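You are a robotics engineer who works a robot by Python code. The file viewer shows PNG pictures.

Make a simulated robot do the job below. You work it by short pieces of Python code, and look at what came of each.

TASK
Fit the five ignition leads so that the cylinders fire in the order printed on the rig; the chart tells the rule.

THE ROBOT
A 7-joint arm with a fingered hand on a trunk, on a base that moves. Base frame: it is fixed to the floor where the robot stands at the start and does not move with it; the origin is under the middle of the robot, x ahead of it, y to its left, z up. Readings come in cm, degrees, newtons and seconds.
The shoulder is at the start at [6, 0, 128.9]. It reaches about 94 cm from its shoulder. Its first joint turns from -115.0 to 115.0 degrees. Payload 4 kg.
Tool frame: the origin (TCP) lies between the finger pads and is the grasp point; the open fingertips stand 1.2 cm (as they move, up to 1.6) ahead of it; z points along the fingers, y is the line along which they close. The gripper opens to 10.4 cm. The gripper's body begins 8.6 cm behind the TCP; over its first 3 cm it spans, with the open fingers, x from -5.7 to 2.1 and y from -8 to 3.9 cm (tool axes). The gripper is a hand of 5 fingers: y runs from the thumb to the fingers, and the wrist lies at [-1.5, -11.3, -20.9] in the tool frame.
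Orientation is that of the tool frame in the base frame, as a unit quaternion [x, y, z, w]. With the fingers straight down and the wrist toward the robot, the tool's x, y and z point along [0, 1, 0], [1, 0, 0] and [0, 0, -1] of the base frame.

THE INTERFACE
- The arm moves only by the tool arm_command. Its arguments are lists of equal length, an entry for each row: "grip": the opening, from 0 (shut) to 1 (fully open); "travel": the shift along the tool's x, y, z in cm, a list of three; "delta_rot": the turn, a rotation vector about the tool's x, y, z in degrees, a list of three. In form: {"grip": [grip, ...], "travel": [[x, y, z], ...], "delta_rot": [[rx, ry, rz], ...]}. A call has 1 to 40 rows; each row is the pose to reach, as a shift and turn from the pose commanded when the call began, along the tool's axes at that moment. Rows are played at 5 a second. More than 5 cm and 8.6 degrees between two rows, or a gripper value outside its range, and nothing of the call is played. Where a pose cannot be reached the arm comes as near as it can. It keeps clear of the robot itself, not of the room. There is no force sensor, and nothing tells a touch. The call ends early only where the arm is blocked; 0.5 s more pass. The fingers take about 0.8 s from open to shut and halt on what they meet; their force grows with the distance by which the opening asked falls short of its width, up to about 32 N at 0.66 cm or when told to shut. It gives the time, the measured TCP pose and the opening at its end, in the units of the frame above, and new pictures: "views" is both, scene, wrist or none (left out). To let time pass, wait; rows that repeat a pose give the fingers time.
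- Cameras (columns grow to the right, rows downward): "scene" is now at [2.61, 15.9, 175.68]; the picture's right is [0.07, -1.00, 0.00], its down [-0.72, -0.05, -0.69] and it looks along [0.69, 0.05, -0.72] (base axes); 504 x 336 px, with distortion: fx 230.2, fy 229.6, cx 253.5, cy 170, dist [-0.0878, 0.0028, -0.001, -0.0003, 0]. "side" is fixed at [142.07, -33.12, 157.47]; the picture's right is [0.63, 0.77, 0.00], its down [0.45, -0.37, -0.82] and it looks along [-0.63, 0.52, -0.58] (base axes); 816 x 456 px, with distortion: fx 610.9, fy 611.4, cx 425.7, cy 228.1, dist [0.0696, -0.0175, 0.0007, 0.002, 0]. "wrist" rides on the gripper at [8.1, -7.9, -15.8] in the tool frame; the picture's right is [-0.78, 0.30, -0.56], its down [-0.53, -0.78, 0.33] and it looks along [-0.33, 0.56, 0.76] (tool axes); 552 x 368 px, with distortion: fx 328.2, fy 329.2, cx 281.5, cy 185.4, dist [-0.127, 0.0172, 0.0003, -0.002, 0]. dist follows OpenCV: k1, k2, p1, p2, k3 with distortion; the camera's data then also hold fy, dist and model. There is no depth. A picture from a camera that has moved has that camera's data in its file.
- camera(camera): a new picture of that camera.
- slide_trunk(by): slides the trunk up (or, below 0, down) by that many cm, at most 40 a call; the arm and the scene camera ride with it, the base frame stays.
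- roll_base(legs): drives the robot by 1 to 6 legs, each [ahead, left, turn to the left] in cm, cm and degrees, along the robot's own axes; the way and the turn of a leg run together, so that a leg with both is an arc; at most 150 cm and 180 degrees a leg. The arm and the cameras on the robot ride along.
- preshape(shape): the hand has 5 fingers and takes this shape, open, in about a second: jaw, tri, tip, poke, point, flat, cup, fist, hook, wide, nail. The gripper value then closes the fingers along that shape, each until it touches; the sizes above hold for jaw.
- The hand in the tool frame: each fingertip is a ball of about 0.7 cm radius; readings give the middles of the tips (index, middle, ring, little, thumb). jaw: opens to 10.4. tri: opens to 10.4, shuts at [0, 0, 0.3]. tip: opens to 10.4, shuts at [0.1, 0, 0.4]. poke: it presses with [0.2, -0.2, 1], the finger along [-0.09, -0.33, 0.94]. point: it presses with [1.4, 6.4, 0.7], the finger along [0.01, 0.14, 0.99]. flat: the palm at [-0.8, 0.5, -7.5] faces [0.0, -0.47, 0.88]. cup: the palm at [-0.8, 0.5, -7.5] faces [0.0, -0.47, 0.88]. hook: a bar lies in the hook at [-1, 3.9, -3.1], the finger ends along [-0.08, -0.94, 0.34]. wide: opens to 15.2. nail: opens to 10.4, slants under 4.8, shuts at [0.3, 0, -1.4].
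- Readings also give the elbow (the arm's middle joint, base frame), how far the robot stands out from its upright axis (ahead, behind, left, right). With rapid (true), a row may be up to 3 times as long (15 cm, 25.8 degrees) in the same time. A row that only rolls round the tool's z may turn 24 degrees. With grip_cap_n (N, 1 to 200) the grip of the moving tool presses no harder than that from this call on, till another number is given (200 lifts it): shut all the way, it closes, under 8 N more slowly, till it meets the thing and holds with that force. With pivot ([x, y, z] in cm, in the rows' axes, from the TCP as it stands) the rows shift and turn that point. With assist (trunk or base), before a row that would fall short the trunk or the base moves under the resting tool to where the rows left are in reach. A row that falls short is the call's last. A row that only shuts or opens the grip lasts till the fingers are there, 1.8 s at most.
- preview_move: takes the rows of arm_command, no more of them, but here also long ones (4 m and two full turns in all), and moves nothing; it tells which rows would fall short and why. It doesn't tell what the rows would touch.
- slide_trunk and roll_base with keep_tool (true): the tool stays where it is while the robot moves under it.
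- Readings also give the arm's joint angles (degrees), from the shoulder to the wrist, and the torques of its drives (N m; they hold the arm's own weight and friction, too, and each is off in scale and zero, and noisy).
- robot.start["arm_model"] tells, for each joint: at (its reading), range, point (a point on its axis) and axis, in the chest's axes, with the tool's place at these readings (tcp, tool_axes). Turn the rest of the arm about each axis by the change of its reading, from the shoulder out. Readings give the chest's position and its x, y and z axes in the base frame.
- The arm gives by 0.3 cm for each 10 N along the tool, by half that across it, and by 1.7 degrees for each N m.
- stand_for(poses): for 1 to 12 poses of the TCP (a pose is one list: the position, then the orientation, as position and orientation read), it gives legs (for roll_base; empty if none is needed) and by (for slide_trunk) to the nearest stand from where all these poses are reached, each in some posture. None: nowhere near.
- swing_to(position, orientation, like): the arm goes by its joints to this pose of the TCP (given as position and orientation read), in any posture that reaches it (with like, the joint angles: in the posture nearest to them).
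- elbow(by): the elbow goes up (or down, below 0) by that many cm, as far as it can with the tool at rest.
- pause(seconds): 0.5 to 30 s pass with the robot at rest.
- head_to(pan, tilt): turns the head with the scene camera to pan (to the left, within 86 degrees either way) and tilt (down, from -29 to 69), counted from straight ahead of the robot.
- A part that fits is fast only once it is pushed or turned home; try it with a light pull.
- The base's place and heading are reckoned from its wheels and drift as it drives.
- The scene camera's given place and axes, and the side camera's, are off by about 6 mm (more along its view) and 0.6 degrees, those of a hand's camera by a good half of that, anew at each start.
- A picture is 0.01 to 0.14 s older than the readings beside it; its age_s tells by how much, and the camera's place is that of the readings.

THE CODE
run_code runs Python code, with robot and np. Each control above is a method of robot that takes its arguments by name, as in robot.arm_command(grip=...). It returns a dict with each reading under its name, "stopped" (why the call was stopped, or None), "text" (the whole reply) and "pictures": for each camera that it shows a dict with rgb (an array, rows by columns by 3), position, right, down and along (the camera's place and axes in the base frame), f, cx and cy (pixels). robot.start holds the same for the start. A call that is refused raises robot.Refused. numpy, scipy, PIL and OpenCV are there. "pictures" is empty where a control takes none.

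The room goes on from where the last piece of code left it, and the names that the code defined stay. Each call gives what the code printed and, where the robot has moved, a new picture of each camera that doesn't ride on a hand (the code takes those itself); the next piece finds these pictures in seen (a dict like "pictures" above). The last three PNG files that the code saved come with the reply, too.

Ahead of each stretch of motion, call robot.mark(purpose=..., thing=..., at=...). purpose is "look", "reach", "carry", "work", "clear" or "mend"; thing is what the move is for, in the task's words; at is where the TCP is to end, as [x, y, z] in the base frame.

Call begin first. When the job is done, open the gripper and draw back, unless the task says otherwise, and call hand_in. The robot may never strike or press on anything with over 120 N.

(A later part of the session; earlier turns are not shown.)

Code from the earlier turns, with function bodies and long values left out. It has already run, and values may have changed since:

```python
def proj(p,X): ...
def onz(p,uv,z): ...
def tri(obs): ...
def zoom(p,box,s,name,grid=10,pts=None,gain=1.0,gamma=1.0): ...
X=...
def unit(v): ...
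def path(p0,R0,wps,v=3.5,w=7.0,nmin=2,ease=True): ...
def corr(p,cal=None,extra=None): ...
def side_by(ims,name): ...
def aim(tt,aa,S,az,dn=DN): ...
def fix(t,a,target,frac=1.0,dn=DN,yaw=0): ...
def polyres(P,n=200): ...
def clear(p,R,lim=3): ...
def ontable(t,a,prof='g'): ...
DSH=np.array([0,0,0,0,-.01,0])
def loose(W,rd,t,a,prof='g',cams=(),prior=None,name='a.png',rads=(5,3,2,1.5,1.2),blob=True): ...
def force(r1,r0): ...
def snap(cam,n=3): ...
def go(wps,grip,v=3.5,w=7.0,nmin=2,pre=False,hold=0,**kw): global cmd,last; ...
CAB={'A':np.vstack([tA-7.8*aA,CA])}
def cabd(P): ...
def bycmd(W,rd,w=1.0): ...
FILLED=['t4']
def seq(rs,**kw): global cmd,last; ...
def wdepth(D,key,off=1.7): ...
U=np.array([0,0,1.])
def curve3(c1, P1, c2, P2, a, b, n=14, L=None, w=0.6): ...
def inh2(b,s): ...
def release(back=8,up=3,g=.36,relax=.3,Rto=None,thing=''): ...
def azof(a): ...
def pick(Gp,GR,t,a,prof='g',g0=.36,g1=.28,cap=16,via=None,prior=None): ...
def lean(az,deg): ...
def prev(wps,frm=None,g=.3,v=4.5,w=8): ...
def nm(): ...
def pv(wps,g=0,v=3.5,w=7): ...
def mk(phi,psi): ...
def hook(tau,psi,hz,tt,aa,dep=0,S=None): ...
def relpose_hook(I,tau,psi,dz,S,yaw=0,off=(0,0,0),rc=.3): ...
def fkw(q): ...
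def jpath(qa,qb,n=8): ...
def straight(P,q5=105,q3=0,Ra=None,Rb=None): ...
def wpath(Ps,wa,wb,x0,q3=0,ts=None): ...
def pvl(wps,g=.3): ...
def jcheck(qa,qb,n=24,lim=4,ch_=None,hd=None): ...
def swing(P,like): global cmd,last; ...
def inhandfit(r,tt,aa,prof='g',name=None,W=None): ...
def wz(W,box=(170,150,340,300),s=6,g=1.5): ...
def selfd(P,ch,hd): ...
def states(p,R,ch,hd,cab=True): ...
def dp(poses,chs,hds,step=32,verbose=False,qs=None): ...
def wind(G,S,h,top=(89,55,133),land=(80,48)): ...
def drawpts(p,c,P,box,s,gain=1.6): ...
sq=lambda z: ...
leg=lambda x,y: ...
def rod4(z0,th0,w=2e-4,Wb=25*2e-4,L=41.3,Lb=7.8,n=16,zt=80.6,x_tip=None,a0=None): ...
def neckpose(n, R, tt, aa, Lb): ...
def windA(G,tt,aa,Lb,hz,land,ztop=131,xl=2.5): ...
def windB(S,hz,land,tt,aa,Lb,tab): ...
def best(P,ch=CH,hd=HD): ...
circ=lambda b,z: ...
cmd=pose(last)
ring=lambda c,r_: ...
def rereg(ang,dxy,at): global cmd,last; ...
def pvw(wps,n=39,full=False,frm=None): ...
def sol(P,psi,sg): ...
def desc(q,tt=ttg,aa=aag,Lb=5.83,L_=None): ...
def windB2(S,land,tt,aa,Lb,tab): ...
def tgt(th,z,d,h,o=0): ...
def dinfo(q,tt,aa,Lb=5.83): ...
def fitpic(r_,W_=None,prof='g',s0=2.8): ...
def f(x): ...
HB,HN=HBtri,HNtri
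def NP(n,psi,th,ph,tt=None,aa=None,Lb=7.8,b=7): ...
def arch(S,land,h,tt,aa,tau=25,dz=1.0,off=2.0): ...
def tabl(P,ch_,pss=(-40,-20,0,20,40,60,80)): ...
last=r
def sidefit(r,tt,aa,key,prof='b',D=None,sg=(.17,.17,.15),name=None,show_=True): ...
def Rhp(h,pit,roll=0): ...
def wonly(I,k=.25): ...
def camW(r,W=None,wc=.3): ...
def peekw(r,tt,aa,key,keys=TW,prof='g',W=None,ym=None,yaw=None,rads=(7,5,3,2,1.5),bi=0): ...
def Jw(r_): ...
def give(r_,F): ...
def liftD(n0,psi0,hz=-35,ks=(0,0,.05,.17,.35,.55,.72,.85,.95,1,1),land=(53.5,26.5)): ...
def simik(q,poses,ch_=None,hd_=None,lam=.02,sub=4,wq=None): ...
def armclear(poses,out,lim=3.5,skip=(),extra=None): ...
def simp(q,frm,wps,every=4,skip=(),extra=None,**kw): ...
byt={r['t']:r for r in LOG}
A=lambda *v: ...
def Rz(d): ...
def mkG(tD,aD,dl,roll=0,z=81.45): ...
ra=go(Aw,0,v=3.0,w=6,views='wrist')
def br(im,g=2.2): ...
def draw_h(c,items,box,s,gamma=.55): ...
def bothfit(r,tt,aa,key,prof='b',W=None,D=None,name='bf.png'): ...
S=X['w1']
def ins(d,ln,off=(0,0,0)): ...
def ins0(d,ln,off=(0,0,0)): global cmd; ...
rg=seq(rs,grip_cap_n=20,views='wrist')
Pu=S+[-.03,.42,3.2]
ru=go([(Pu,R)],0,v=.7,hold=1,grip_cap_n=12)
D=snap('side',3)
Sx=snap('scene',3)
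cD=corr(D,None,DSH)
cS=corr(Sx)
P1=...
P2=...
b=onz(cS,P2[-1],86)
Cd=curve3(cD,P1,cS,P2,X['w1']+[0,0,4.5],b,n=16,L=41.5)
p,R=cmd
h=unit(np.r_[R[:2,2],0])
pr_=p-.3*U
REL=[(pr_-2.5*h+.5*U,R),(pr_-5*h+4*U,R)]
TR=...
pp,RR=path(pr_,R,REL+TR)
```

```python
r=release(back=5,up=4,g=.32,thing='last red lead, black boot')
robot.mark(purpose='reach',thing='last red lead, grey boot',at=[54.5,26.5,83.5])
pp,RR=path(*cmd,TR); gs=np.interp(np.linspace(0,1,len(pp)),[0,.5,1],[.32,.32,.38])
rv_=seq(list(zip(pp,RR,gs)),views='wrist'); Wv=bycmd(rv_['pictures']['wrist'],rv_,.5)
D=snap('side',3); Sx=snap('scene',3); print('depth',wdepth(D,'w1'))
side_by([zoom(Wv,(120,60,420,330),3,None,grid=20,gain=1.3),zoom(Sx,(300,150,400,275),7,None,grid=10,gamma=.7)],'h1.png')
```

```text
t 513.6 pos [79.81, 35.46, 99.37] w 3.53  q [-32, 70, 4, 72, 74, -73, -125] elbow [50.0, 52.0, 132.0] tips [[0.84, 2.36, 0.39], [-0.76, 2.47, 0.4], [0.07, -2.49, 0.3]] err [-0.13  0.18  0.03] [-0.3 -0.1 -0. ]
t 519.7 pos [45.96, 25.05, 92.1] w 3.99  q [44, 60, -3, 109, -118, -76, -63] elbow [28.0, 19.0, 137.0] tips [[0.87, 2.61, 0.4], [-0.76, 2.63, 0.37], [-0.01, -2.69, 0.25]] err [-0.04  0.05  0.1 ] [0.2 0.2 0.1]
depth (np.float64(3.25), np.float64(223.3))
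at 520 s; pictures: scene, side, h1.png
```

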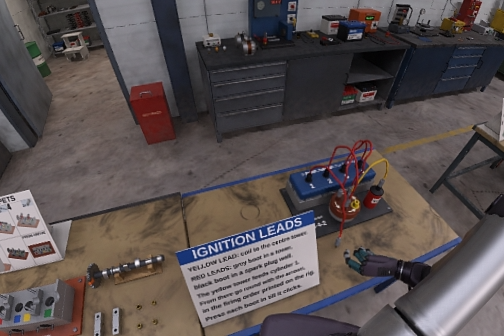

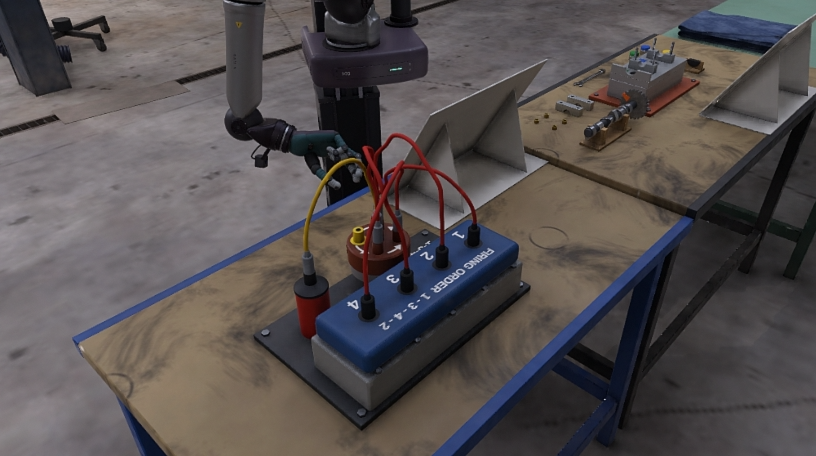

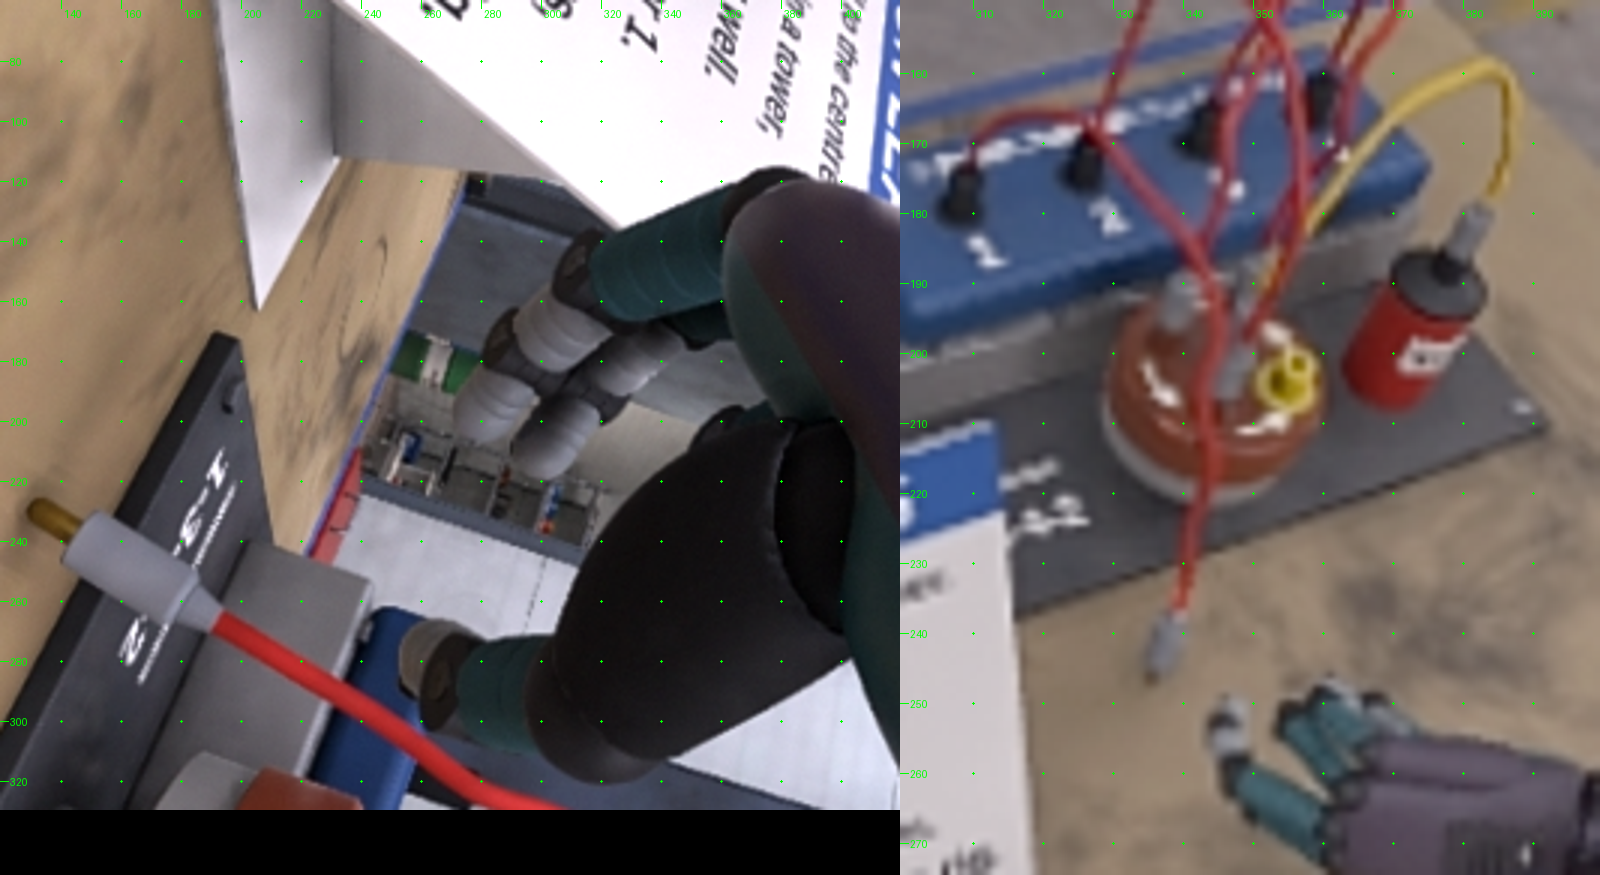

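```python
cWv=corr(Wv); cS=corr(Sx)
tip,res=tri([(cWv,np.array([129.5,227.5])),(cS,np.array([335.5-.9,246.5]))]); nk,res2=tri([(cWv,np.array([192.,267])),(cS,np.array([339.3-.9,236]))])
print(tip.round(2),res,nk.round(2),res2,np.linalg.norm(tip-nk), onz(cWv,np.array([129.5,227.5]),80.35).round(2))
t0=onz(cWv,np.array([129.5,227.5]),80.35); a0=unit(tip-nk)
tg,ag=loose(Wv,rv_,t0,a0,'g',prior=lambda t,a:ontable(t,a,'g')+list((a-a0)/.15),name='h1.png')
tg2,ag2=loose(Wv,rv_,t0,a0,'g',cams=[Sx],prior=lambda t,a:ontable(t,a,'g')+list((a-a0)/.15),name='h2.png')
print(np.degrees(np.arccos(-ag[2])),azof(-ag),np.degrees(np.arccos(-ag2[2])),azof(-ag2))
```

```text
[53.84 25.73 79.9 ] [array([-0.1, -0.7]), array([ 0.1, -0.1])] [55.34 25.11 85.78] [array([-0.3, -1.5]), array([ 0.2, -0.3])] 6.103157998958063 [53.   25.32 80.35]
boot [53.17 25.36 80.36] [-0.228  0.109 -0.967] [(103, 0.98)] table 0.11 | in tool [ 7.15 -0.38 11.77] [0.961 0.125 0.248] at x=0 [ 0.   -1.31  9.92] s 7.45
boot [53.39 25.46 80.26] [-0.251  0.102 -0.963] [(99, 0.96), (13, 0.85)] table 0.01 | in tool [ 7.14 -0.31 12.02] [0.967 0.12  0.226] at x=0 [ 0.   -1.19 10.35] s 7.39
14.665560607365931 -25.53024482887769 15.68220068000032 -22.065060843033233
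at 520 s; pictures: h1.png, h2.png
```

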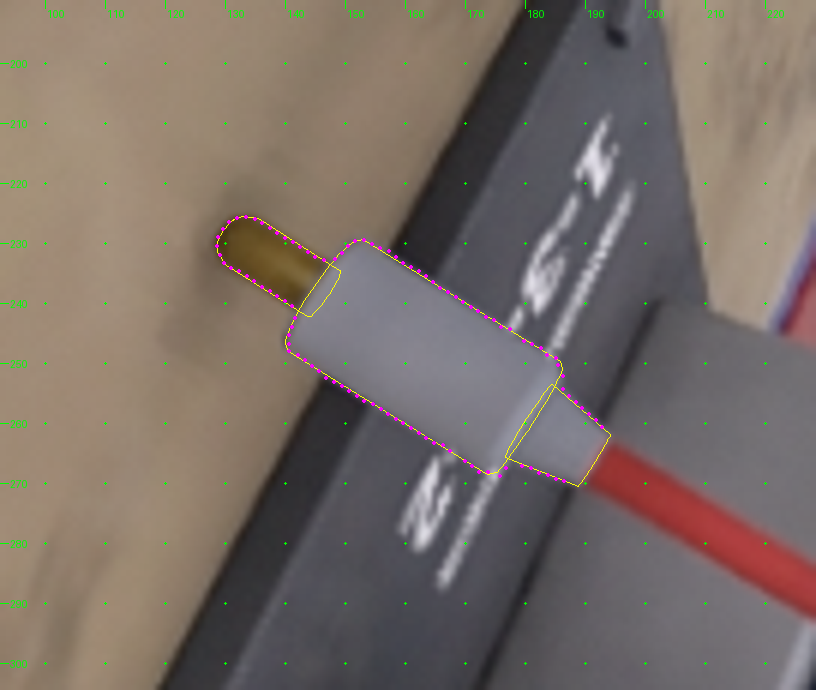

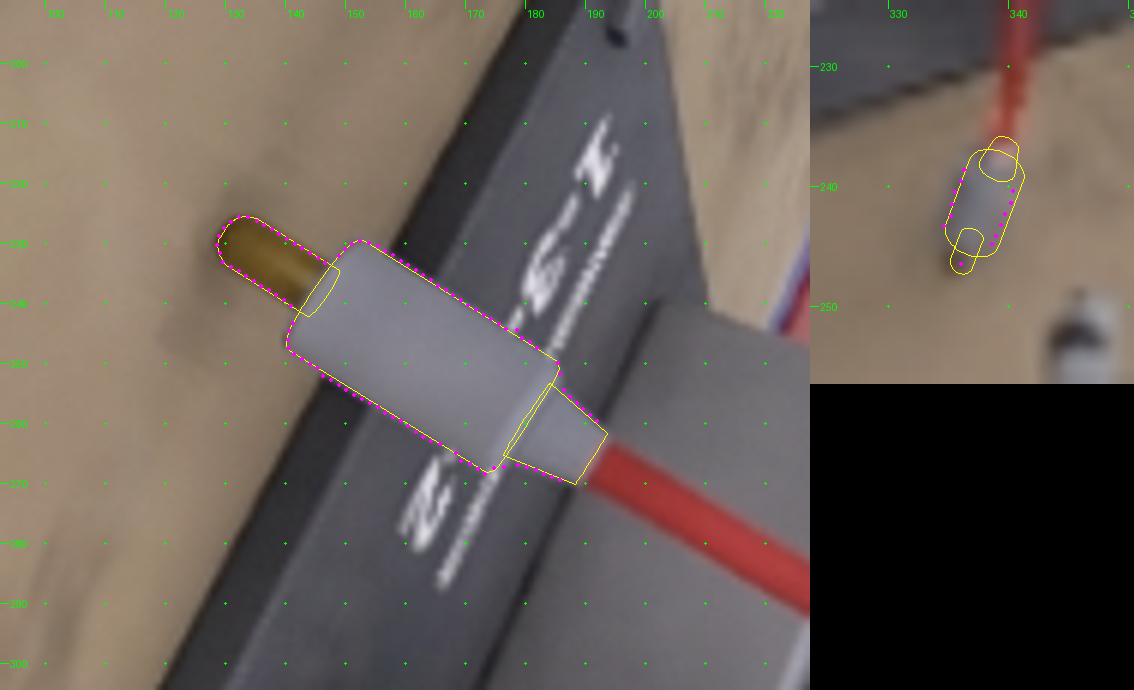

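```python
tg=(tg+tg2)/2; ag=unit(ag+ag2); ch=np.array(last['chest position'])
print(dict(zip(HN,HB.round(1).tolist())))
for b_ in (7,10,12):
    for h_ in (-15,-5,5):
        Gg=aim(*inh2(b_,3.4),tg,h_,dn=ag); print(b_,h_,Gg[0].round(2),Gg[1][:,2].round(2),Gg[1][:,1].round(2),clear(*Gg,lim=4))
for h_ in (-5,5,15,25):
    for d_,s_ in ((1.4,3.4),(-1.5,4.25)):
        P=aim(*inh2(10,s_),X['tY']+d_*U,h_); Pp=P[0]+HB[:,:3]@P[1].T
        o={k:round(float((d-HB[:,3]).min()),1) for k,d in cabd(Pp).items()}
        print(h_,d_,clear(*P,lim=2.5),{k:v for k,v in o.items() if v<3})
```

```text
{'itip': [0.8, 1.6, 0.4, 0.8], 'ttip': [0.0, -1.6, 0.3, 0.8], 'idip': [0.9, 2.6, -1.2, 0.8], 'ipip': [1.0, 3.4, -3.6, 1.0], 'imcp': [1.0, 2.8, -8.0, 1.2], 'tip1': [0.0, -2.6, -1.5, 1.0], 'tmid': [0.0, -3.0, -4.5, 1.4], 'tbase': [0.2, -3.3, -7.5, 2.0], 'mpip': [-1.2, 3.8, -3.4, 1.0], 'rpip': [-3.2, 3.3, -4.1, 0.9], 'lpip': [-4.9, 3.2, -5.4, 0.8], 'mdip': [-1.1, 3.2, -2.2, 0.8], 'rdip': [-2.8, 0.6, -3.7, 0.8], 'ldip': [-4.1, 0.6, -4.7, 0.8], 'lmcp': [-4.6, 2.0, -9.0, 1.3], 'mmcp': [-2.0, 2.4, -8.3, 1.3], 'palm': [-1.6, -2.0, -10.5, 3.8], 'heel': [-1.5, -5.0, -13.5, 3.8], 'flange': [-1.5, -8.0, -16.6, 4.0], 'wrist': [-1.5, -11.3, -20.9, 4.6], 'cam': [8.6, -8.4, -16.5, 2.1], 'boom': [5.0, -8.0, -16.5, 0.7], 'mtip': [-1.1, 1.6, 0.4, 0.7], 'mdip2': [-1.1, 2.8, -1.2, 0.8]}
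7 -15 [53.85 25.11 83.69] [ 0.9  -0.23 -0.37] [0.26 0.97 0.04] {'table': (1.3, 'cam')}
7 -5 [53.84 25.06 83.69] [ 0.93 -0.05 -0.36] [0.09 0.99 0.09] {'table': (0.7, 'cam')}
7 5 [53.84 25.02 83.69] [ 0.93  0.13 -0.34] [-0.09  0.99  0.13] {'table': (-0.4, 'cam')}
10 -15 [53.85 25.11 83.71] [ 0.88 -0.22 -0.42] [0.26 0.97 0.04] {'table': (1.8, 'cam')}
10 -5 [53.84 25.06 83.7 ] [ 0.91 -0.04 -0.41] [0.09 0.99 0.09] {'table': (1.2, 'cam')}
10 5 [53.84 25.02 83.7 ] [ 0.91  0.13 -0.39] [-0.09  0.99  0.13] {'table': (-0.1, 'cam')}
12 -15 [53.86 25.11 83.72] [ 0.87 -0.21 -0.45] [0.26 0.97 0.04] {'table': (1.9, 'itip')}
12 -5 [53.85 25.06 83.71] [ 0.9  -0.04 -0.44] [0.09 0.99 0.09] {'table': (1.6, 'cam')}
12 5 [53.85 25.01 83.71] [ 0.9   0.13 -0.42] [-0.09  0.99  0.13] {'table': (0.3, 'cam')}
-5 1.4 {'t2': (0.3, 'mdip'), 'tC': (0.5, 'mtip')} {'cabY': 0.8, 'cabC': 0.6}
-5 -1.5 {'tY': (1.3, 'itip'), 't2': (0.3, 'mdip'), 'tC': (0.5, 'mtip')} {'cabY': 1.2, 'cabC': 0.9}
5 1.4 {'t2': (0.7, 'mdip2'), 'tC': (0.7, 'mtip')} {'cabY': 1.0, 'cabC': 1.1}
5 -1.5 {'tY': (1.3, 'itip'), 't2': (0.7, 'mdip2'), 'tC': (0.7, 'mtip')} {'cabY': 1.4, 'cabC': 1.3}
15 1.4 {'t2': (1.1, 'mdip2'), 'tC': (0.9, 'mtip')} {'cabY': 1.3, 'cabC': 1.6}
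15 -1.5 {'tY': (1.3, 'itip'), 't2': (1.1, 'mdip2'), 'tC': (0.9, 'mtip')} {'cabY': 1.6, 'cabC': 1.7}
25 1.4 {'t2': (1.6, 'mdip2'), 'tC': (1.2, 'mtip')} {'cabY': 1.6, 'cabC': 1.8}
25 -1.5 {'tY': (1.3, 'itip'), 't2': (1.6, 'mdip2'), 'tC': (1.2, 'mtip')} {'cabY': 1.9, 'cabC': 2.2}
at 520 s; pictures: none, as the robot has not moved
```

```python
Gg=aim(*inh2(10,3.4),tg,-13,dn=ag); Gpre=(Gg[0]-2.8*Gg[1][:,2],Gg[1])
simp(last['joint angles'],cmd,[Gpre,Gg],skip=('cabD',))
robot.mark(purpose='reach',thing='last red lead, grey boot',at=Gg[0].round(1).tolist())
r2=go([Gpre],.38,v=3,w=6,views='wrist'); W2=bycmd(r2['pictures']['wrist'],r2,.5)
tg3,ag3=loose(W2,r2,tg,ag,'g',prior=lambda t,a:ontable(t,a,'g')+list((a-ag)/.08),name='h1.png')
print(np.degrees(np.arccos(-ag3[2])),azof(-ag3))
```

```text
3 [51. 26. 85.] [ 46  74   5 108 -96 -67 -74] 0.0 0.0
    5 [54. 25. 84.] [ 44  76   7 104 -94 -65 -72] 0.0 0.0
6 rows {'table': (1.7, 'cam', 5)}
t 521.3 pos [51.27, 25.72, 84.93] w 3.99  q [46, 74, 5, 109, -95, -67, -74] elbow [28.0, 16.0, 129.0] tips [[0.87, 2.61, 0.4], [-0.76, 2.63, 0.37], [-0.01, -2.69, 0.25]] err [-0.09  0.11  0.05] [ 0.1 -0.2  0.2]
boot [53.31 25.47 80.13] [-0.25   0.106 -0.963] [(98, 0.81)] table -0.12 | in tool [ 3.51 -0.05  3.87] [ 0.987 -0.003  0.161] at x=0 [ 0.   -0.04  3.3 ] s 3.55
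15.72420905753666 -22.938442440701994
at 521 s; pictures: scene, side, h1.png
```

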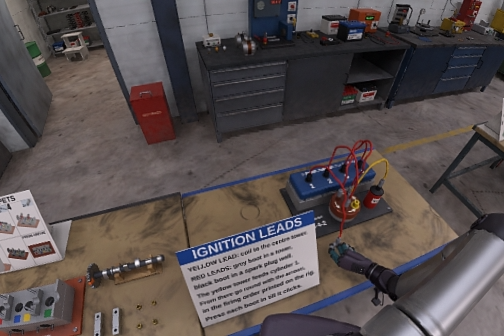

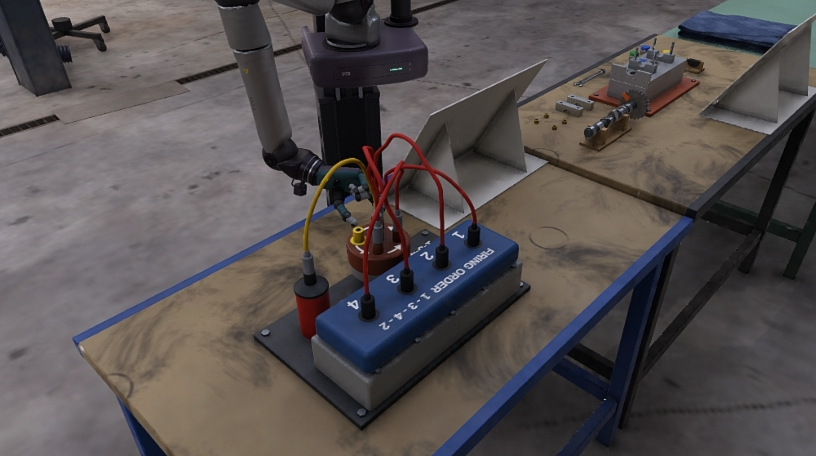

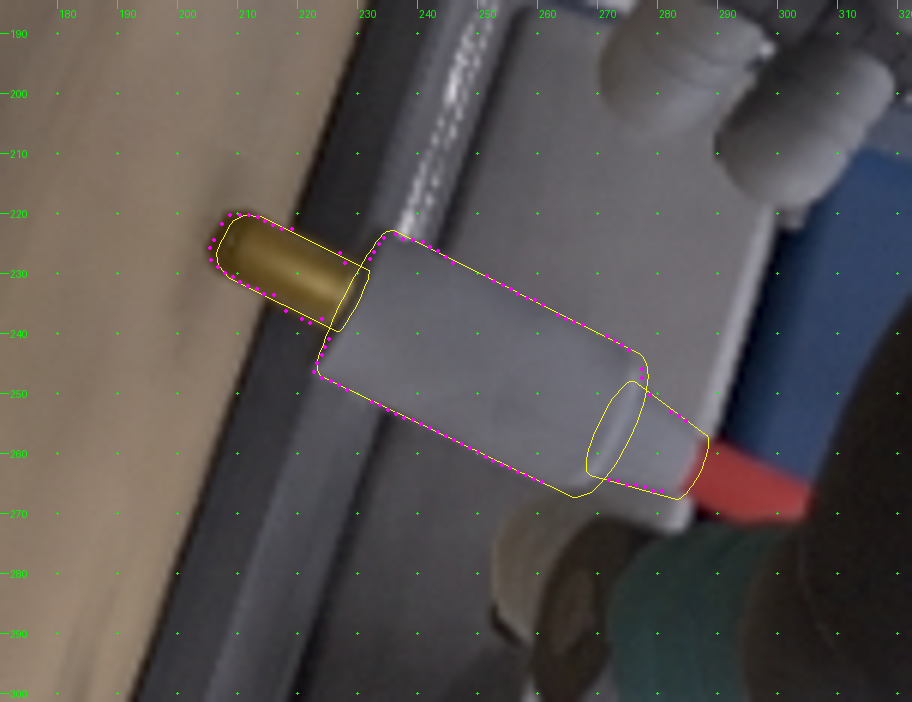

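```python
tgE=A(53.27,25.43,80.17); agE=unit(ag+ag3)
Gg=aim(*inh2(10,3.3),tgE,-13,dn=agE); print(Gg[0].round(2),clear(*Gg))
robot.mark(purpose='reach',thing='last red lead, grey boot',at=Gg[0].round(1).tolist())
rp2,Wk2,(tk2,ak2)=pick(Gg[0],Gg[1],tgE,agE,'g',g0=.38,g1=.29,cap=14,via=Gg[0]-1.4*Gg[1][:,2],prior=lambda t,a:list((a-agE)/.08))
ttg,aag,im=fitpic(rp2,s0=3.3); side_by([im,wz(rp2['pictures']['wrist'],(200,165,340,295),5,1.5)],'h2.png')
```

```text
[53.84 25.13 83.47] {'table': (1.7, 'cam')}
t 523.5 pos [53.79, 25.32, 83.56] w 1.37  q [43, 76, 7, 105, -93, -66, -72] elbow [30.0, 16.0, 128.0] tips [[0.83, 1.32, 0.4], [-0.93, 1.24, 0.44], [0.07, -1.29, 0.13]] err [-0.05  0.19  0.09] [0.3 0.2 0.2]
boot [53.34 25.49 80.14] [-0.26   0.134 -0.956] [(81, 0.9)] table -0.11 | in tool [ 3.29 -0.11  1.04] [0.988 0.021 0.156] at x=0 [ 0.   -0.18  0.52] s 3.33
523.5 [3.22 0.05 1.14] pitch 9.2 yaw 1.2 at0 [ 0.   -0.02  0.62] [(79, 0.94)] px [229.7 213.7] [298.5 250.7]
at 524 s; pictures: scene, side, a.png, h2.png
```

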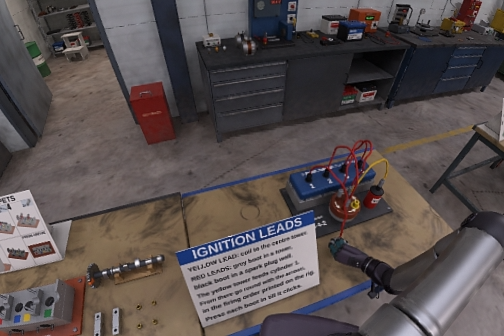

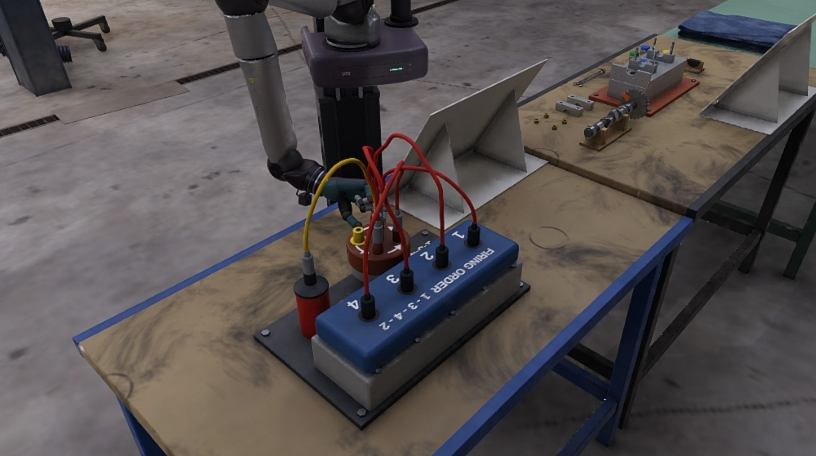

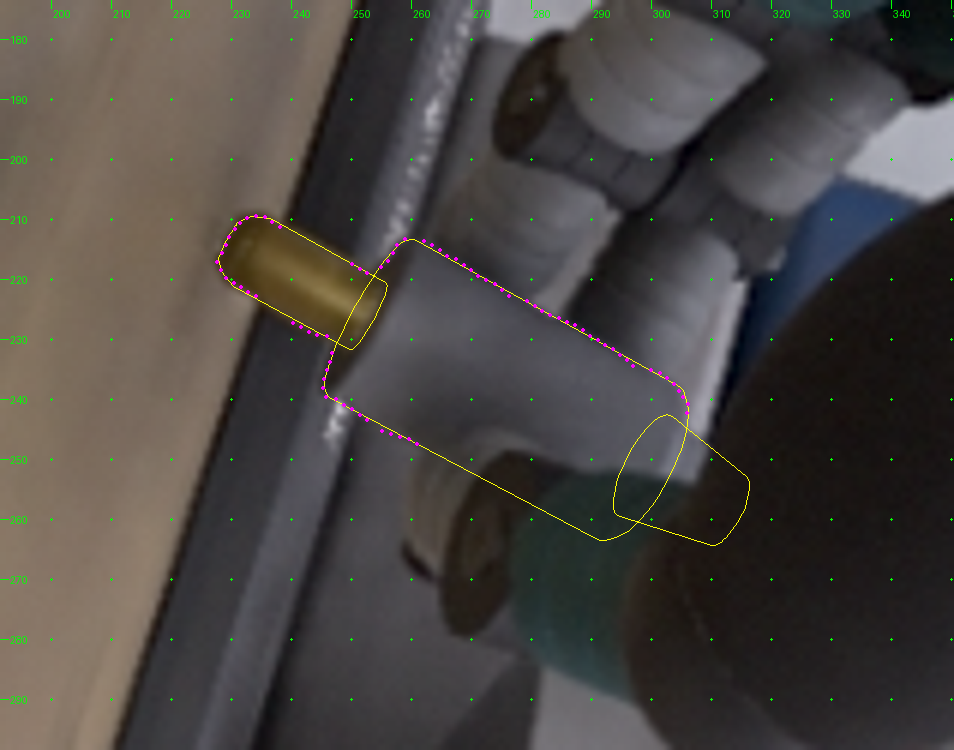

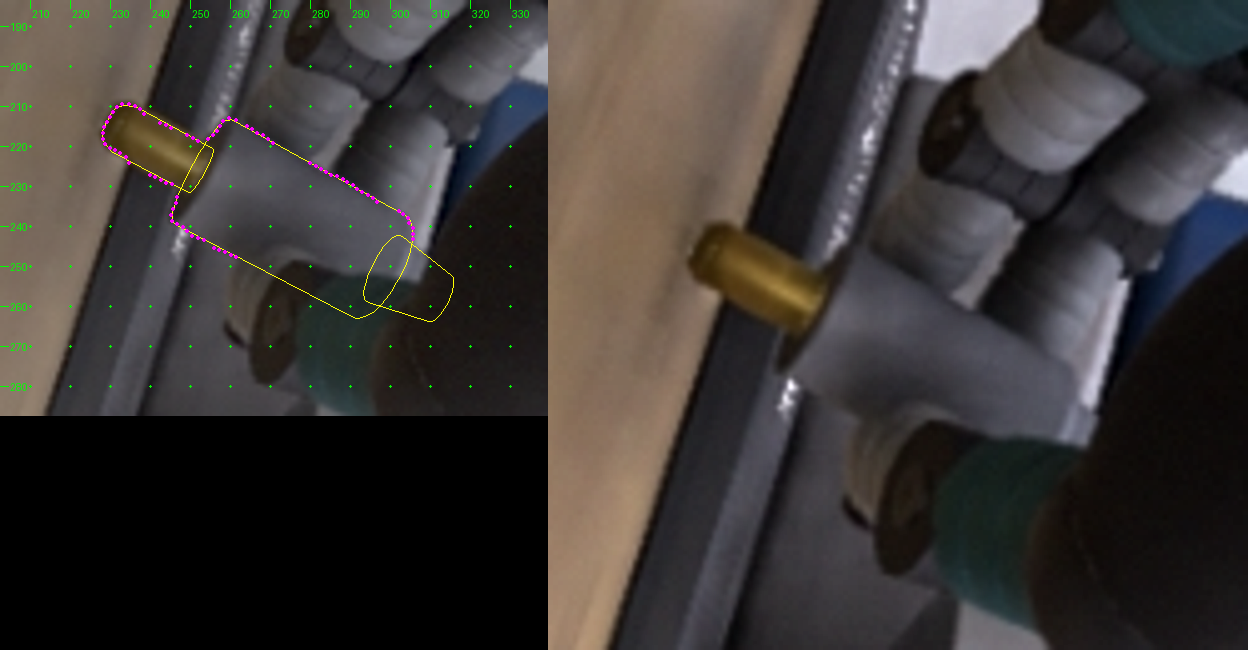

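```python
_=fitpic(byt[453.5],s0=3.3); _=fitpic(byt[456.6],s0=3.3); print([byt[453.5]['fingertips'][k] for k in (0,1,4)])
ttg=A(3.26,-.04,1.05); aag=unit(A(.988,.02,.158)); SY=X['tY']
CY=[aim(ttg,aag,A(53.5,25.2,83.5),-12,dn=agE),aim(ttg,aag,A(55.3,22.2,90.5),-4,dn=lean(170,11)),aim(ttg,aag,A(58.3,17.9,94.9),8,dn=lean(200,7)),aim(ttg,aag,A(61.6,15.5,95.5),15,dn=lean(225,3)),aim(ttg,aag,SY+1.4*U,17)]
bg=np.array([np.r_[ttg-aag*s,.4 if s<1.5 else .9] for s in (.4,2,4)])
simp(last['joint angles'],cmd,CY,every=2,extra=bg,skip=('cabD','table')); print(pvw(CY)[0])
```

```text
453.5 [3.18 0.44 1.47] pitch 25.6 yaw 9.3 at0 [ 0.   -0.14 -0.06] [(90, 0.81)] px [229.7 213.7] [300.7 252.2]
456.6 [ 3.34 -0.01  0.88] pitch 10.2 yaw 2.1 at0 [ 0.   -0.13  0.28] [(93, 0.91)] px [229.7 213. ] [299.4 251.1]
[[0.75, 1.22, 0.38], [-0.9, 1.12, 0.36], [0.07, -1.44, 0.25]]
    1 [54. 25. 87.] [ 43  71   7 107 -95 -66 -71] 0.0 0.0
    3 [55. 23. 92.] [  43   64    6  105 -102  -71  -64] 0.0 0.0
    5 [57. 20. 97.] [  41   61    5   94 -112  -79  -55] 0.0 0.0
    7 [61. 16. 99.] [  40   68    6   73 -118  -91  -48] 0.0 0.0
    9 [64. 15. 98.] [  38   75    8   62 -118  -95  -44] 0.0 0.0
10 rows {'tY': (1.4, 'boot', 9), 't2': (1.3, 'mdip2', 9), 't3': (3.2, 'boot', 9), 'tC': (1.3, 'mtip', 9), 'cabY': (1.6, 'mtip', 9), 'cabC': (1.7, 'mtip', 9)}
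every row is in reach
at 524 s; pictures: scene, side
```

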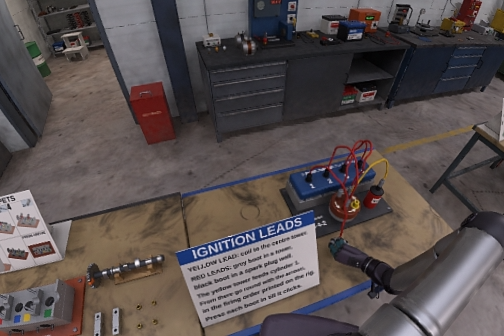

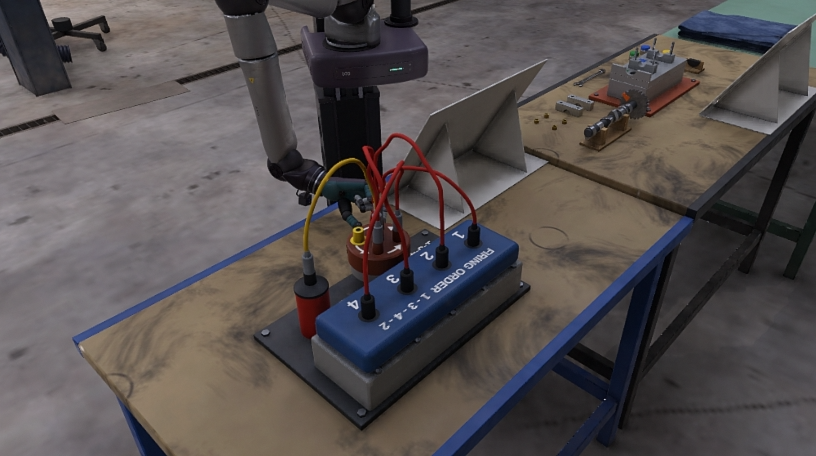

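```python
robot.mark(purpose='carry',thing='last red lead, grey boot to the yellow tower',at=CY[-1][0].round(1).tolist())
rc=go(CY,0,v=2.2,w=5,views='wrist')
Wn=snap('wrist',3); D=snap('side',3)
pk=peekw(rc,ttg,aag,'tY',W=Wn); sf=sidefit(rc,pk['tt'],pk['aa'],'tY',prof='g',D=D)
side_by([pk['im'],sf['im']],'h1.png'); zoom(D,(320,120,490,270),6,'h2.png',grid=10,gamma=.7)
```

```text
t 526.9 pos [63.82, 15.51, 98.18] w 1.23  q [37, 75, 7, 63, -118, -95, -45] elbow [33.0, 18.0, 129.0] tips [[0.87, 1.22, 0.35], [-0.85, 1.2, 0.44], [0.07, -1.42, 0.24]] err [ 0.09  0.12 -0.09] [-0.  -0.1  0.1]
t 526.9 tip [-0.17 -0.31  1.15] ax [-0.012 -0.028 -1.   ] [(92, 0.91)] | tool [ 3.38 -0.12  0.77] pitch 7.9 yaw -0.1 s 3.37 off [ 0.   -0.01 -0.01] | TCP [63.81 15.25 98.09] cmd [63.73 15.39 98.27] (array([-0.13,  0.08, -0.15,  0.09,  0.12,  0.06]), 87, np.float64(0.3))
kin tip [-0.21 -0.11  1.28] [-0.012 -0.027 -1.   ] | side [-0.1  -0.08  1.22] [-0.002 -0.024 -1.   ] [(35, 0.91)]
at 527 s; pictures: scene, side, h1.png, h2.png
```

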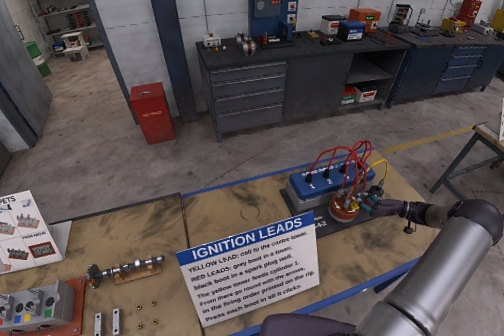

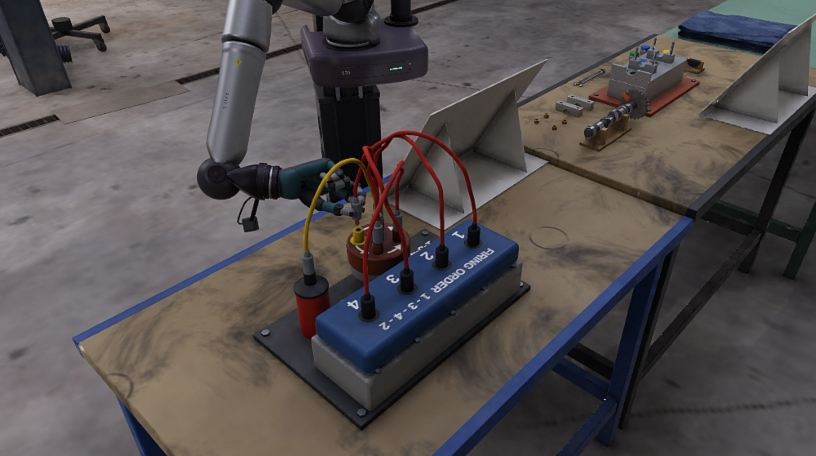

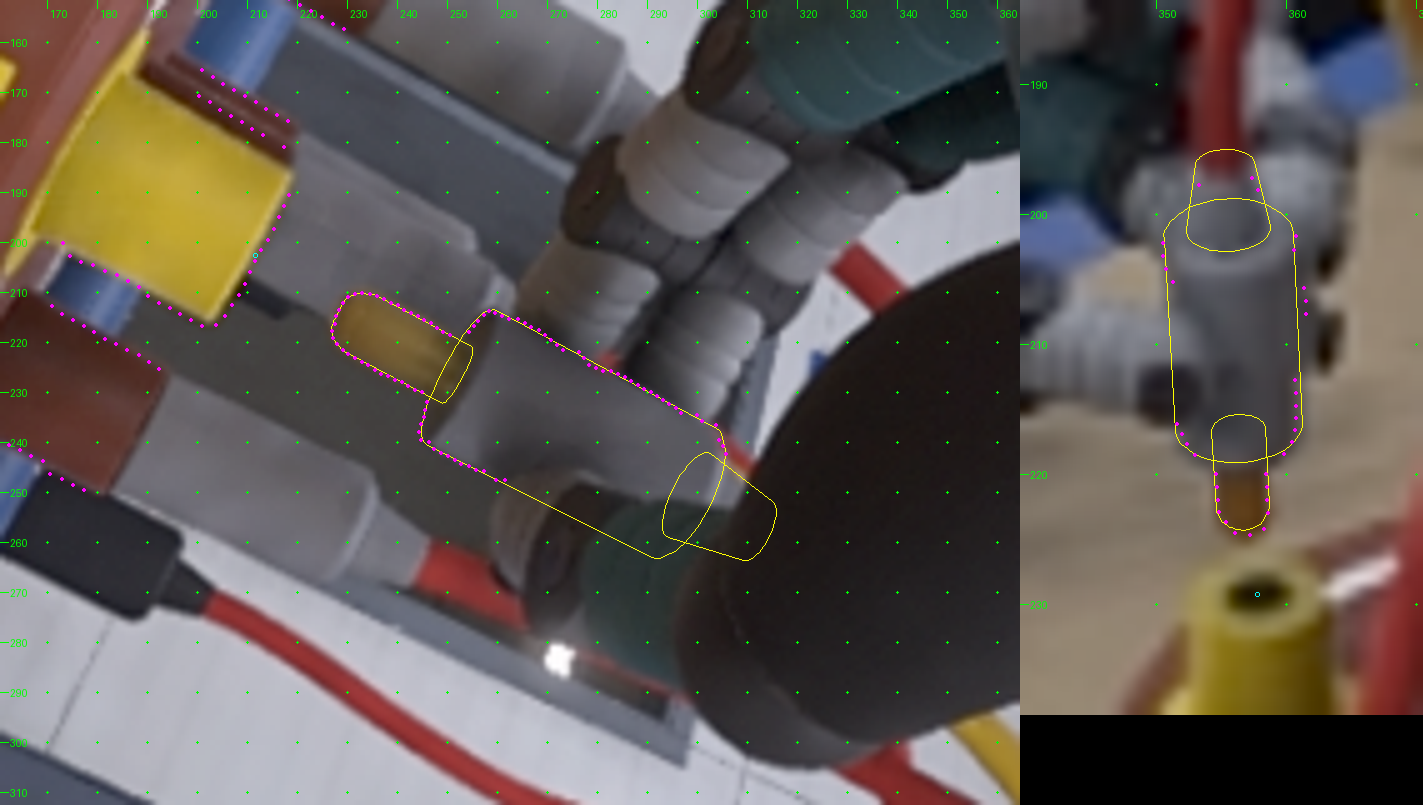

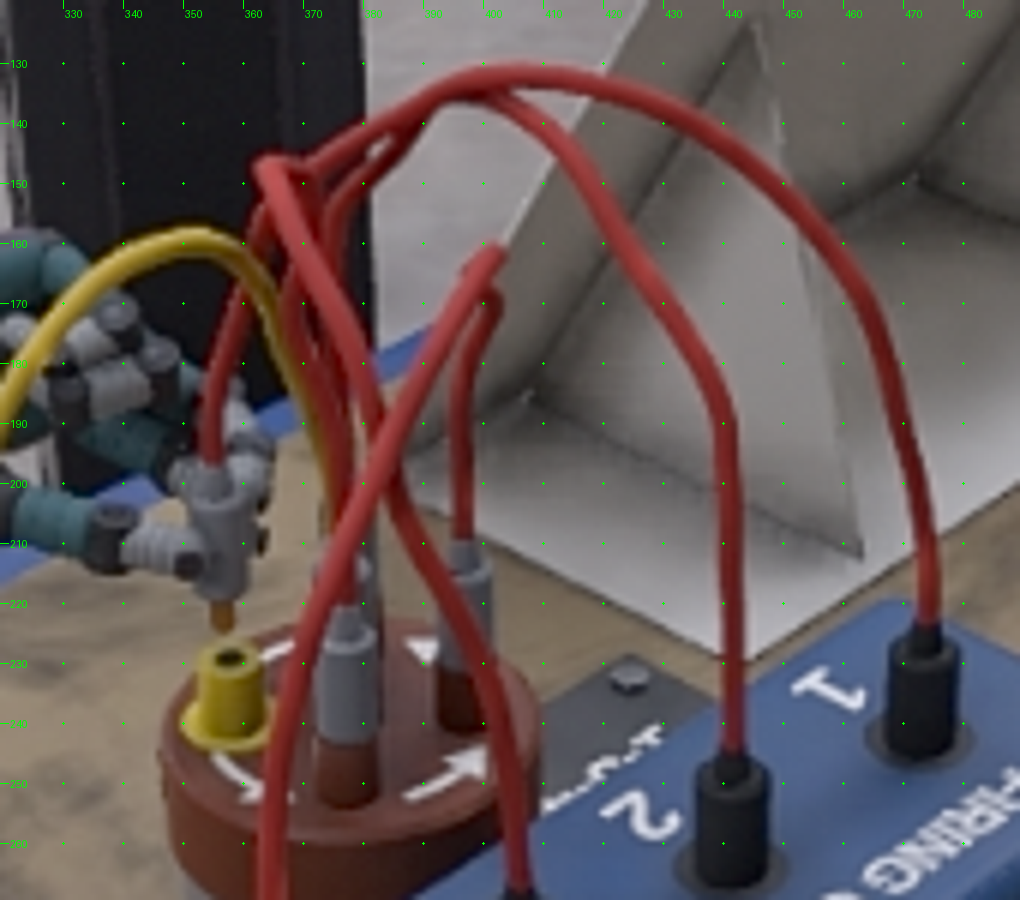

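```python
tE=SY+[0,-.18,1.24]; aE=unit(A(-.008,-.025,-1)); tE0,aE0,cmd0=tE,aE,cmd
def insY(d,off=(0,0,0)):
    global cmd
    c_=cmd; cmd=cmd0
    try: return fix(tE0,aE0,SY+np.array(off)-d*U)
    finally: cmd=c_
IY=[insY(-.45,(0,-.02,0)),insY(.2,(0,-.04,0)),insY(1.0,(0,-.07,0))]
for P in IY: print(P[0].round(2))
robot.mark(purpose='work',thing='last red lead, grey boot into the yellow tower',at=IY[-1][0].round(1).tolist())
ri=go(IY,0,v=.5,w=2,views='wrist')
print('F',force(ri,rc).round(1))
Wn=snap('wrist',3); D=snap('side',3)
pk2_=peekw(ri,pk['tt'],pk['aa'],'tY',W=Wn)
side_by([wz(Wn,(185,165,325,275),6,1.4),zoom(D,(340,195,375,245),13,None,grid=10,gamma=.7)],'h1.png')
```

```text
[63.7  15.46 97.48]
[63.7  15.44 96.83]
[63.7  15.41 96.03]
t 528.5 pos [63.72, 15.54, 96.29] w 1.23  q [37, 78, 7, 60, -118, -96, -45] elbow [33.0, 17.0, 126.0] tips [[0.87, 1.22, 0.35], [-0.85, 1.2, 0.44], [0.0, -1.37, 0.2]] err [0.02 0.13 0.26] [ 0.1 -0.   0.2]
F [-0.3  1.5  4.8]
t 528.5 tip [-0.18 -0.09 -0.65] ax [-0.033 -0.004 -0.999] [(66, 0.92)] | tool [ 3.29 -0.09  0.68] pitch 6.4 yaw 0.2 s 3.31 off [-0.   -0.02  0.01] | TCP [63.86 15.37 96.2 ] cmd [63.7  15.41 96.03] (array([-0.08,  0.07,  0.01,  0.07,  0.06,  0.  ]), 87, np.float64(0.45))
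at 529 s; pictures: scene, side, h1.png
```

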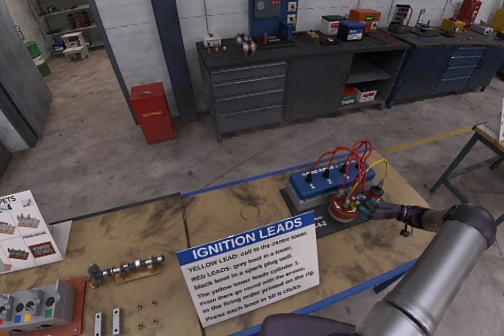

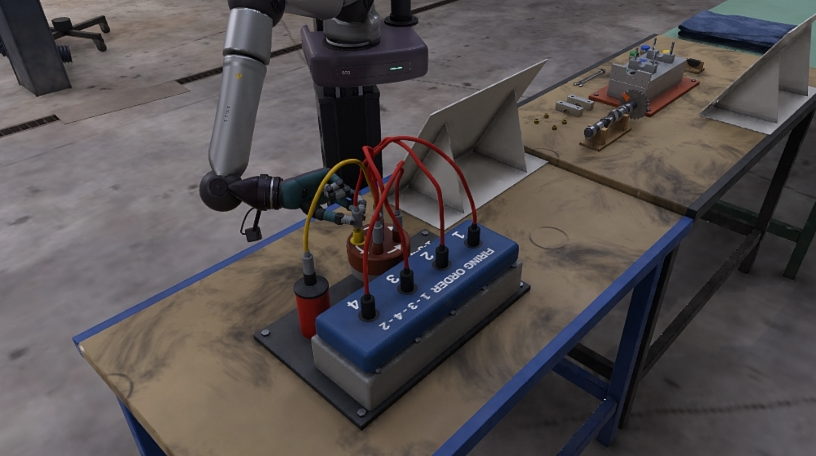

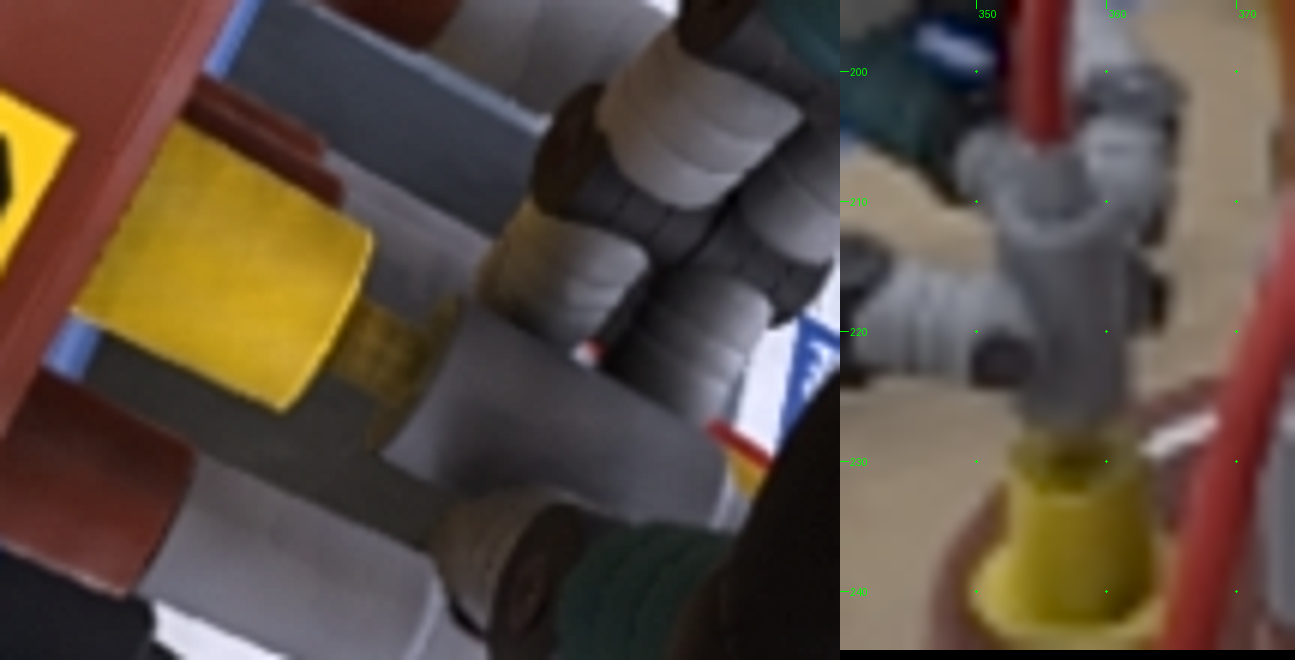

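```python
ims=[]
for t_ in (456.6,457.5,458.8,459.7,461.0,464.1,465.9,467.5):
    r_=byt[t_]; print(t_,(r_['cmd'][0]-X['t2']).round(2),(np.array(r_['position'])-X['t2']).round(2),[r_['fingertips'][k] for k in (0,1,4)],force(r_,byt[457.5]).round(1))
    if 'wrist' in r_['pictures'] and t_ in (458.8,461.0,464.1,465.9): ims.append(wz(r_['pictures']['wrist'],(195,175,325,275),3,1.4))
print((cmd[0]-SY).round(2),(np.array(ri['position'])-SY).round(2))
side_by(ims,'h1.png')
```

```text
456.6 [-0.28  0.12  4.85] [-0.33  0.13  4.77] [[0.75, 1.22, 0.38], [-0.9, 1.12, 0.36], [0.07, -1.44, 0.25]] [-1.2 -0.2  0.5]
457.5 [-0.34  0.38  3.9 ] [-0.31  0.28  3.75] [[0.75, 1.22, 0.38], [-0.9, 1.12, 0.36], [0.07, -1.44, 0.25]] [-0. -0. -0.]
458.8 [-0.3   0.38  2.55] [-0.35  0.59  3.01] [[0.75, 1.22, 0.38], [-0.85, 1.28, 0.39], [-0.25, -1.44, 0.26]] [-0.   1.9  9.2]
459.7 [-0.22  0.26  3.13] [-0.21  0.16  2.95] [[0.71, 1.32, 0.43], [-0.83, 1.15, 0.37], [0.09, -1.34, 0.13]] [-0.8 -0.3 -1.4]
461.0 [-0.22  0.16  1.93] [-0.4   0.35  2.32] [[0.82, 1.24, 0.44], [-0.83, 1.15, 0.37], [-0.1, -1.43, 0.33]] [-0.8  0.8  6.7]
464.1 [-0.3   0.29  3.39] [-0.25  0.49  3.5 ] [[0.89, 1.1, 0.37], [-0.84, 1.02, 0.19], [0.01, -1.43, 0.2]] [0.9 0.8 0.5]
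465.9 [-0.25  0.07  1.39] [-0.17  0.51  2.61] [[0.97, 0.99, 0.45], [-0.9, 1.03, 0.43], [-0.21, -1.54, 0.28]] [ 2.3  4.3 20.7]
467.5 [-0.3   0.27  3.24] [-0.26  0.4   2.99] [[0.86, 1.19, 0.56], [-0.82, 1.02, 0.42], [0.11, -1.54, 0.38]] [-0.6  1.  -6.2]
[-0.56 -0.03  2.54] [-0.54  0.1   2.8 ]
at 529 s; pictures: h1.png
```

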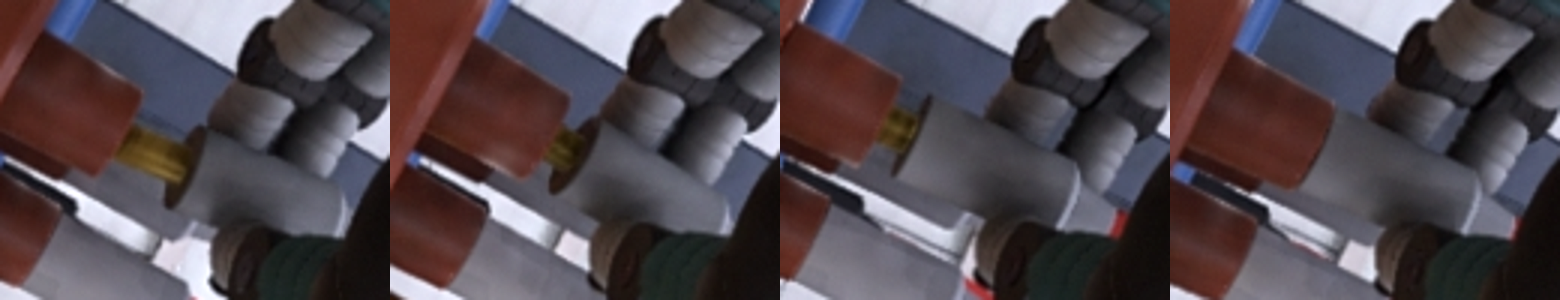

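```python
p,R=cmd; Pn=p+[.03,-.08,-.62]
robot.mark(purpose='work',thing='last red lead, grey boot into the yellow tower',at=Pn.round(1).tolist())
ri2=go([(Pn,R)],0,v=.35,views='wrist')
print('F',force(ri2,rc).round(1),(np.array(ri2['position'])-SY).round(2))
Wn=snap('wrist',3); D=snap('side',3)
pk3_=peekw(ri2,pk2_['tt'],pk2_['aa'],'tY',W=Wn)
side_by([wz(Wn,(185,165,325,275),6,1.4),zoom(D,(340,195,375,245),13,None,grid=10,gamma=.7)],'h1.png')
```

```text
t 529.3 pos [63.77, 15.42, 95.8] w 1.24  q [37, 80, 7, 59, -118, -96, -45] elbow [33.0, 17.0, 126.0] tips [[0.78, 1.27, 0.44], [-0.85, 1.2, 0.44], [0.0, -1.37, 0.2]] err [0.04 0.09 0.39] [ 0.3 -0.1  0.2]
F [-0.8  3.   7. ] [-0.49 -0.02  2.31]
t 529.3 tip [-0.19 -0.07 -1.12] ax [-0.019  0.016 -1.   ] [(57, 0.95)] | tool [ 3.27 -0.03  0.72] pitch 7.4 yaw 1.0 s 3.32 off [ 0.   -0.02 -0.02] | TCP [63.82 15.31 95.71] cmd [63.73 15.33 95.41] (array([-0.  ,  0.09, -0.02,  0.07,  0.02,  0.01]), 83, np.float64(0.35))
at 529 s; pictures: scene, side, h1.png
```

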